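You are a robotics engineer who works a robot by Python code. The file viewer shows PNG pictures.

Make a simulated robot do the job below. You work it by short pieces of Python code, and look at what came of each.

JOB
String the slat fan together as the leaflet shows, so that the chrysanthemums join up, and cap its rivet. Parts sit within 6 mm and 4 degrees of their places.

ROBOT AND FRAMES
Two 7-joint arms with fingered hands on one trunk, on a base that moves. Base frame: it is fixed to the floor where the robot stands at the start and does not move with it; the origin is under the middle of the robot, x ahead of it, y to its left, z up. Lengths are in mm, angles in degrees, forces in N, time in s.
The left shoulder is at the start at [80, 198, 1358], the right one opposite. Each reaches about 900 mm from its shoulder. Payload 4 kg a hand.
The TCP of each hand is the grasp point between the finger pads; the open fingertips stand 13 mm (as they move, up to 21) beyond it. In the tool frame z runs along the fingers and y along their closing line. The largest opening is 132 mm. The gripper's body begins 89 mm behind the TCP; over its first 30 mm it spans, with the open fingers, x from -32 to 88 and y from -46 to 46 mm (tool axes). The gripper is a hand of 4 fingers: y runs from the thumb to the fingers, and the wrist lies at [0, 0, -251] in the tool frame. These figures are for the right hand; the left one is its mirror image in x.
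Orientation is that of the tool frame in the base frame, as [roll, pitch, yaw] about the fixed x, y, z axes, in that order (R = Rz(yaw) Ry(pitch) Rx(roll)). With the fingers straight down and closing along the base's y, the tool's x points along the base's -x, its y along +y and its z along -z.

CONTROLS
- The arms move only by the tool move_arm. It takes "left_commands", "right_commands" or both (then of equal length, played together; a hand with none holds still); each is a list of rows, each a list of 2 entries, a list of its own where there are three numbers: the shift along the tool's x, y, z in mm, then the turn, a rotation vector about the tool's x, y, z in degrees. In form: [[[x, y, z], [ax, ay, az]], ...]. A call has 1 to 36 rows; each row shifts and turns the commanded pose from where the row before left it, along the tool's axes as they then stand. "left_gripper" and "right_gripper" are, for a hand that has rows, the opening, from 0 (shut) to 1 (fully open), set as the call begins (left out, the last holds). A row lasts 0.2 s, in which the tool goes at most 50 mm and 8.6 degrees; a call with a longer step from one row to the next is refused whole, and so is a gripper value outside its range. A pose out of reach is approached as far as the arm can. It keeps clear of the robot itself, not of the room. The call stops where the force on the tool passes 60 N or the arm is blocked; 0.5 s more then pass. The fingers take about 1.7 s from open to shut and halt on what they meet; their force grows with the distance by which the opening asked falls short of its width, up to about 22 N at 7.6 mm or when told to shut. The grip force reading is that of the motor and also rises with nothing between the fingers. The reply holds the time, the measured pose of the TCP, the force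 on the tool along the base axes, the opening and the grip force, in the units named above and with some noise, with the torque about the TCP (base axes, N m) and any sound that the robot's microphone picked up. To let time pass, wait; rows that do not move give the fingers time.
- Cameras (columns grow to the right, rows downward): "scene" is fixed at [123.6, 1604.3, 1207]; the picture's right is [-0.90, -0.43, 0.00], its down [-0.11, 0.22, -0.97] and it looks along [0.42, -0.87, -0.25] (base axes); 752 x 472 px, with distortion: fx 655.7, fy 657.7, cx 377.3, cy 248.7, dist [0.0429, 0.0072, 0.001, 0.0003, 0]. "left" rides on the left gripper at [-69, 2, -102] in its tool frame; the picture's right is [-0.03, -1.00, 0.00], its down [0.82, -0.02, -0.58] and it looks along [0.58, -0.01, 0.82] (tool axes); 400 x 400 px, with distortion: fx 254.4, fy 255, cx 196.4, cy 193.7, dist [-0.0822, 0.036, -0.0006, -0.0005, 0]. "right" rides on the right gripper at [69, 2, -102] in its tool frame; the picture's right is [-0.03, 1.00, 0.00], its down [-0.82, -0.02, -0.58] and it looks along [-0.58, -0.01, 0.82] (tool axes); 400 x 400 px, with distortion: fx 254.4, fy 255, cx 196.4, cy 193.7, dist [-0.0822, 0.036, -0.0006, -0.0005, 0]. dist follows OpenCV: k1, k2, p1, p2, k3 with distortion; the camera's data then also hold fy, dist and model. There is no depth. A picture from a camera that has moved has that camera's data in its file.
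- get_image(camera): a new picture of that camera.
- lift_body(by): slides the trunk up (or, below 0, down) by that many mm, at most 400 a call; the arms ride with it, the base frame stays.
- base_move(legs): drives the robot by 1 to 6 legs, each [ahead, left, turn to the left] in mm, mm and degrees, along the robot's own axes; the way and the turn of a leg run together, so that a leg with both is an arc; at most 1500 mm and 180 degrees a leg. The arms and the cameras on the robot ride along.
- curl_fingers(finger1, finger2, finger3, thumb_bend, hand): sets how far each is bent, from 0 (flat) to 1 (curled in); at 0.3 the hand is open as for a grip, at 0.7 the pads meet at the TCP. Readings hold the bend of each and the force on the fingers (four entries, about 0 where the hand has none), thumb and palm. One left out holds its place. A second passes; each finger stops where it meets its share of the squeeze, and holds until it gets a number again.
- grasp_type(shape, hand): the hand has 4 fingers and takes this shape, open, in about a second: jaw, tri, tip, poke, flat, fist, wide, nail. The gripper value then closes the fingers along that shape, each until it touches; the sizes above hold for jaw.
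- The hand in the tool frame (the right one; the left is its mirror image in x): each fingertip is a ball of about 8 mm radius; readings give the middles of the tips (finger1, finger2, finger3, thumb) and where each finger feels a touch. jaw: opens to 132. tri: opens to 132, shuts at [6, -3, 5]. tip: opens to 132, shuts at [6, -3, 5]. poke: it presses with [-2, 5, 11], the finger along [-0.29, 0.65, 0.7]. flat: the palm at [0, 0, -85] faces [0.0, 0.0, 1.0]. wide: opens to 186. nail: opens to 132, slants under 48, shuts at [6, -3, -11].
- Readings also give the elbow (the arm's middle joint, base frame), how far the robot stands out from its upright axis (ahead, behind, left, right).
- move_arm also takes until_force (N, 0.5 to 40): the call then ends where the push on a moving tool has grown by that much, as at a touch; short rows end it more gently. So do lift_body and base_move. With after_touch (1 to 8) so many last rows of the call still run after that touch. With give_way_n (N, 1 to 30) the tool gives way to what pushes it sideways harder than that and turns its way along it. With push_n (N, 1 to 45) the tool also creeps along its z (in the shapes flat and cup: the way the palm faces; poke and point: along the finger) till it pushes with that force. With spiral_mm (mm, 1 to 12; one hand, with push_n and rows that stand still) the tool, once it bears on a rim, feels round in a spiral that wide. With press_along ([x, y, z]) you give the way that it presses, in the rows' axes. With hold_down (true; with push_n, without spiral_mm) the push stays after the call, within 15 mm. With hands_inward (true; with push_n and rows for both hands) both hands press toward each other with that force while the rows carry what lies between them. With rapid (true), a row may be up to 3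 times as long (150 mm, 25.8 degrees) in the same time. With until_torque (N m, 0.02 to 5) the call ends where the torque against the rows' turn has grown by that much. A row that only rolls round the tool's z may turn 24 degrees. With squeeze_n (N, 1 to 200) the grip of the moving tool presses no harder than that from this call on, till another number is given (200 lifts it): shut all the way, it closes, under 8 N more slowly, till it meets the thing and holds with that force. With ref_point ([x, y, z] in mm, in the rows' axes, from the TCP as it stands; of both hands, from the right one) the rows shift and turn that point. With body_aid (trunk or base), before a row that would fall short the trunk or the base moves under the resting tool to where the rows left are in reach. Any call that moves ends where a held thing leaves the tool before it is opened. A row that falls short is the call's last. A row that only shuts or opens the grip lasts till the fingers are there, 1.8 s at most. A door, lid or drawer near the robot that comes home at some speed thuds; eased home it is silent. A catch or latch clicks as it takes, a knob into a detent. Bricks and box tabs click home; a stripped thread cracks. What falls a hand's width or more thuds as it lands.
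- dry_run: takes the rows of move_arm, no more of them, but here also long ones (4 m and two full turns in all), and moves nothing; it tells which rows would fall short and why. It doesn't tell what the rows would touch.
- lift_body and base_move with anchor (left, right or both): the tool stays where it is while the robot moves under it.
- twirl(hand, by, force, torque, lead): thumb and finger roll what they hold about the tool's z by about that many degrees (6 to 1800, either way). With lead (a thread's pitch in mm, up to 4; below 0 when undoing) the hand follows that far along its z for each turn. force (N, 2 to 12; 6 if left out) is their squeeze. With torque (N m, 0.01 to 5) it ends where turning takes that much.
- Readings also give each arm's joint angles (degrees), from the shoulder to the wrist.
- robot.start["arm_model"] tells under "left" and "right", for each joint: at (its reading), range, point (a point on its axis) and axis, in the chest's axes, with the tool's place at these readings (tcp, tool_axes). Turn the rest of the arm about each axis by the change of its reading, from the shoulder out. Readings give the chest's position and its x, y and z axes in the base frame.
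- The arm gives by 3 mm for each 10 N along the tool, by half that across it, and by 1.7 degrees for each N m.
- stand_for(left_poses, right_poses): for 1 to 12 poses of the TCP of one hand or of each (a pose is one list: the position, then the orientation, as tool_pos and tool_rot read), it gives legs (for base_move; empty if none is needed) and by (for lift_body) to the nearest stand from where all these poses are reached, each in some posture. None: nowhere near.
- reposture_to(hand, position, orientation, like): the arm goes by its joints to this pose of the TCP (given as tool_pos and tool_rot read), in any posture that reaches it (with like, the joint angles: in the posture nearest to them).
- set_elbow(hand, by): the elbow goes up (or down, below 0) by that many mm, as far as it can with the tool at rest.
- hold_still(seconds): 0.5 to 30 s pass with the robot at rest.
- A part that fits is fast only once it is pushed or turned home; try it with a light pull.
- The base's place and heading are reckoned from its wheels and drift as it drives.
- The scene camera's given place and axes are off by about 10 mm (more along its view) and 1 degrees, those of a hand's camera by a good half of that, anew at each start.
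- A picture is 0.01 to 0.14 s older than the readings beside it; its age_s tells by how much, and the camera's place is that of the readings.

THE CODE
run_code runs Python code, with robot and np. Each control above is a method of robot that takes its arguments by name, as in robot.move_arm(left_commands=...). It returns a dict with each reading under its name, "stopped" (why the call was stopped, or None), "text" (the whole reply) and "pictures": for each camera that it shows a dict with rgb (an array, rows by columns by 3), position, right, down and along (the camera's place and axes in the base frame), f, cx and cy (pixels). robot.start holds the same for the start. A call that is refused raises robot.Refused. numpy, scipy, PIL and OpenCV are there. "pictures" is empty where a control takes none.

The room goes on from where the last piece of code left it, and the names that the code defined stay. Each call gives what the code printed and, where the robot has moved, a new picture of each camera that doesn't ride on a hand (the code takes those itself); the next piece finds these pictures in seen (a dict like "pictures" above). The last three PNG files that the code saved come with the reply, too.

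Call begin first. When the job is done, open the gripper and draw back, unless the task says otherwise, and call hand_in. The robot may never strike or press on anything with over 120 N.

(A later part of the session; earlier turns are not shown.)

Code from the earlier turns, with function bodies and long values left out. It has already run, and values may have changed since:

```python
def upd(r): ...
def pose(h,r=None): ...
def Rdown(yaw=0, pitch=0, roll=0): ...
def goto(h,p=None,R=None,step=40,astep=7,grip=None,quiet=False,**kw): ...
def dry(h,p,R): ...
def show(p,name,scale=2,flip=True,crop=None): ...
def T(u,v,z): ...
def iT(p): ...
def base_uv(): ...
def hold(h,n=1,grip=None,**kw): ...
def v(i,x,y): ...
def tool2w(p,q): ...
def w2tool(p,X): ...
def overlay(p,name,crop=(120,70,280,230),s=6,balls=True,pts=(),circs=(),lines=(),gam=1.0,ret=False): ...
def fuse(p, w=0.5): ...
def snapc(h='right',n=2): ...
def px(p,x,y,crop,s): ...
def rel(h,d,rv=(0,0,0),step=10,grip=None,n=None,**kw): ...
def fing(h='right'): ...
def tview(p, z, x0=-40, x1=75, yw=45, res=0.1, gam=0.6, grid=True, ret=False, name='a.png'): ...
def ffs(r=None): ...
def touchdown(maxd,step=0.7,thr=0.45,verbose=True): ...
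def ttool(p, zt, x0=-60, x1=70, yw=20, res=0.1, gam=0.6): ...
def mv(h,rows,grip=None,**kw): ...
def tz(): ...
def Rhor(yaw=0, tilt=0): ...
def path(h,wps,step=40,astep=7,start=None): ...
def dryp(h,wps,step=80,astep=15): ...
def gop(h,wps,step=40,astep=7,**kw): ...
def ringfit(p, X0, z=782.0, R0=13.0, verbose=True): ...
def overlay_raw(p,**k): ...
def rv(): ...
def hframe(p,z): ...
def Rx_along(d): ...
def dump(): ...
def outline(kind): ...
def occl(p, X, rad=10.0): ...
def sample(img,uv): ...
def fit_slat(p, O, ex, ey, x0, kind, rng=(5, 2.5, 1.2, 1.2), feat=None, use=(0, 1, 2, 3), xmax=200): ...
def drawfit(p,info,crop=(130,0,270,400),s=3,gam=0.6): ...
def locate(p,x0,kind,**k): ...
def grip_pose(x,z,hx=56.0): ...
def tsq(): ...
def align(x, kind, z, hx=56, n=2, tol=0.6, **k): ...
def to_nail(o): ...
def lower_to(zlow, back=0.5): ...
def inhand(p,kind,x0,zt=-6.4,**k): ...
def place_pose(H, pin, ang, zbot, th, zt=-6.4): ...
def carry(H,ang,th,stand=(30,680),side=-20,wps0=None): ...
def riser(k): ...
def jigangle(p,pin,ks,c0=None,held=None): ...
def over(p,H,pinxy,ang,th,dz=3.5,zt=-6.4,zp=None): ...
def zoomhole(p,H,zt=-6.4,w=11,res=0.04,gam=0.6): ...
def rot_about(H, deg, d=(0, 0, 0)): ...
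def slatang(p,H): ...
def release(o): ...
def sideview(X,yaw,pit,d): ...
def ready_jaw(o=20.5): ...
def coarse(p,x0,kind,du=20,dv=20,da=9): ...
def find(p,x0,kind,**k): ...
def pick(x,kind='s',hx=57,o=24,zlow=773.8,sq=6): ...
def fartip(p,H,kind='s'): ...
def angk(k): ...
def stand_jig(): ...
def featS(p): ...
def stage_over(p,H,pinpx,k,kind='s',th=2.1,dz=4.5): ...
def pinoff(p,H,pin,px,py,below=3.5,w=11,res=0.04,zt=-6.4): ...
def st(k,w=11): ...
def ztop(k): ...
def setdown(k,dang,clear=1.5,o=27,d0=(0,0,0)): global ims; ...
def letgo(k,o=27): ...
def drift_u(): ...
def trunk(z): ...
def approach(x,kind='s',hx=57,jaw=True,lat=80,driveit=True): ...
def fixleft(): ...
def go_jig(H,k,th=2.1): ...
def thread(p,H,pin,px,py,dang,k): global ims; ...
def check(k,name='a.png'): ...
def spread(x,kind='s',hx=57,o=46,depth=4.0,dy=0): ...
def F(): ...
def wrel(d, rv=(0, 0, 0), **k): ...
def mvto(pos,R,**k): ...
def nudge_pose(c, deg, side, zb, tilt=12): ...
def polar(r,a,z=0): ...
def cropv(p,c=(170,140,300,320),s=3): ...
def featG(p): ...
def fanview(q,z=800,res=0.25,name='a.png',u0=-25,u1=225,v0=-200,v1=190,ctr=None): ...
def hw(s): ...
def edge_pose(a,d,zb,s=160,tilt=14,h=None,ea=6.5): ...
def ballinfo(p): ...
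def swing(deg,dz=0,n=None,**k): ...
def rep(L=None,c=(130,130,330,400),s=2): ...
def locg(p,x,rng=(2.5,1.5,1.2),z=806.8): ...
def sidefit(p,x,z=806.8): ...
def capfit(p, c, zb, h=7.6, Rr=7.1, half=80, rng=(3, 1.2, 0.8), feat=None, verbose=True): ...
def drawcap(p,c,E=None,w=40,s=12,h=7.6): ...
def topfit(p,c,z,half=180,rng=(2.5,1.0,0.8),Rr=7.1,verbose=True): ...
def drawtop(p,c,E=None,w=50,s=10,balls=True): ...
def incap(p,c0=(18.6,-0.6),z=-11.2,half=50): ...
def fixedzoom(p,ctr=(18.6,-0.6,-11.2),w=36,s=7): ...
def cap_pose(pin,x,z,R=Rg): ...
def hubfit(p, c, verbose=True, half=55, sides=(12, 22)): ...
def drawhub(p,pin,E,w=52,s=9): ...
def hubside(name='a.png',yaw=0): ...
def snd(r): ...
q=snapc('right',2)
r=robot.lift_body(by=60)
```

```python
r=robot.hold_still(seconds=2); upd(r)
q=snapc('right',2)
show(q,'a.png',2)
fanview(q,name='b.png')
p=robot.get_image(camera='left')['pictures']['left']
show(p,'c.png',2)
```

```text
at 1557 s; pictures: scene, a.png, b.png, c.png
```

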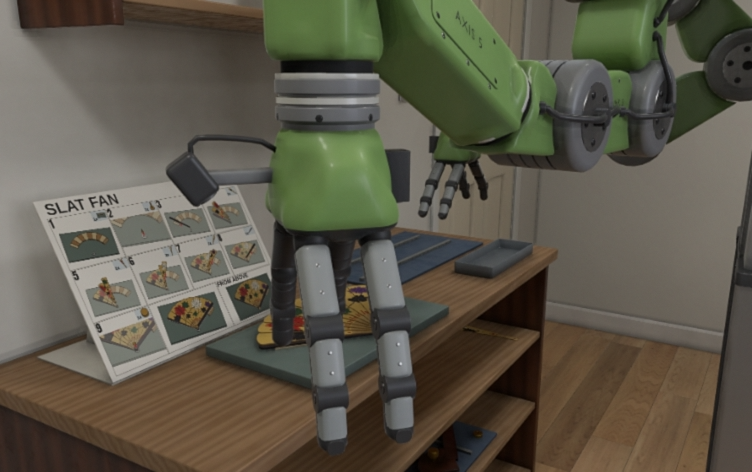

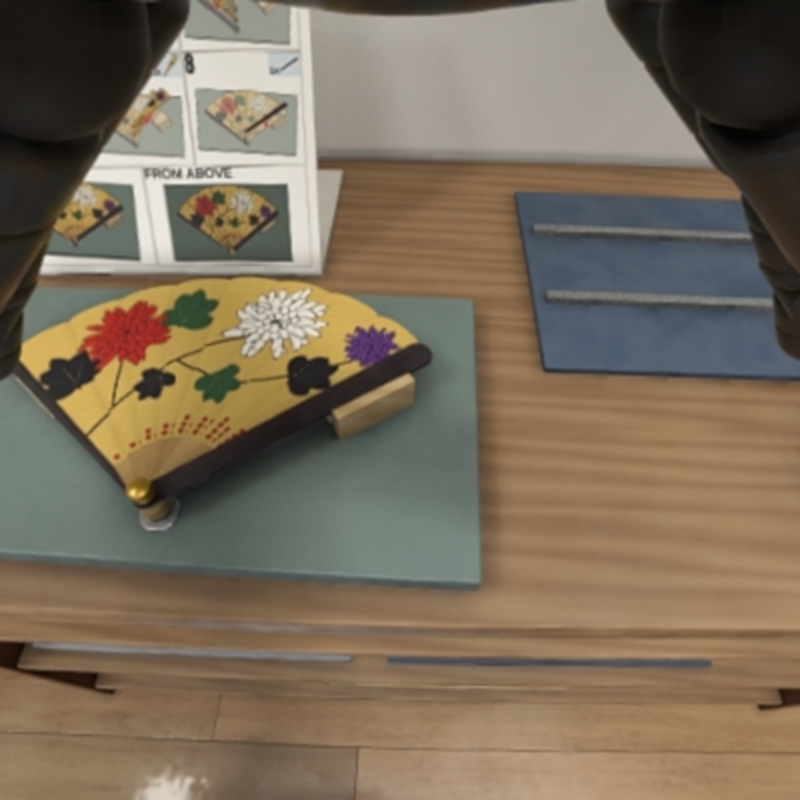

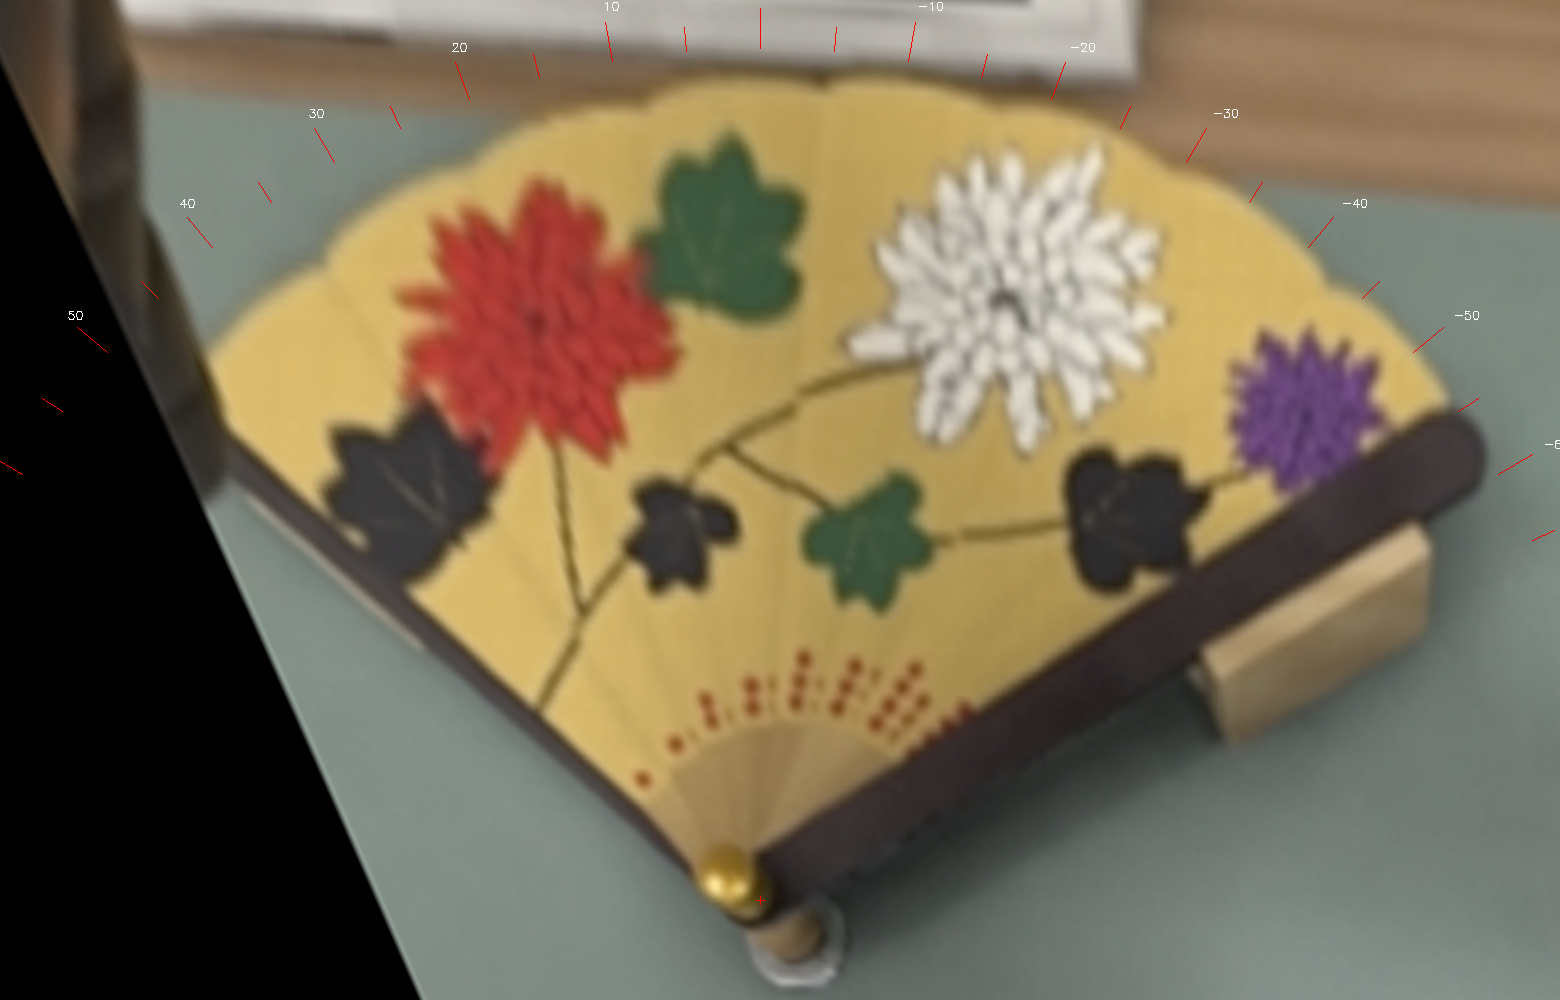

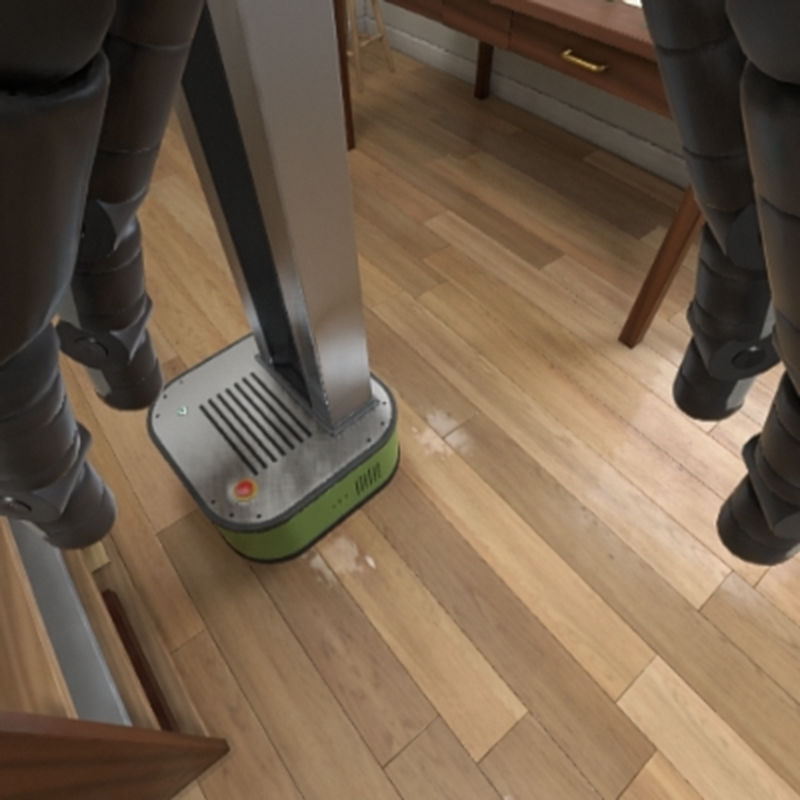

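Request:
hand_in()

```text
Handed in.
```

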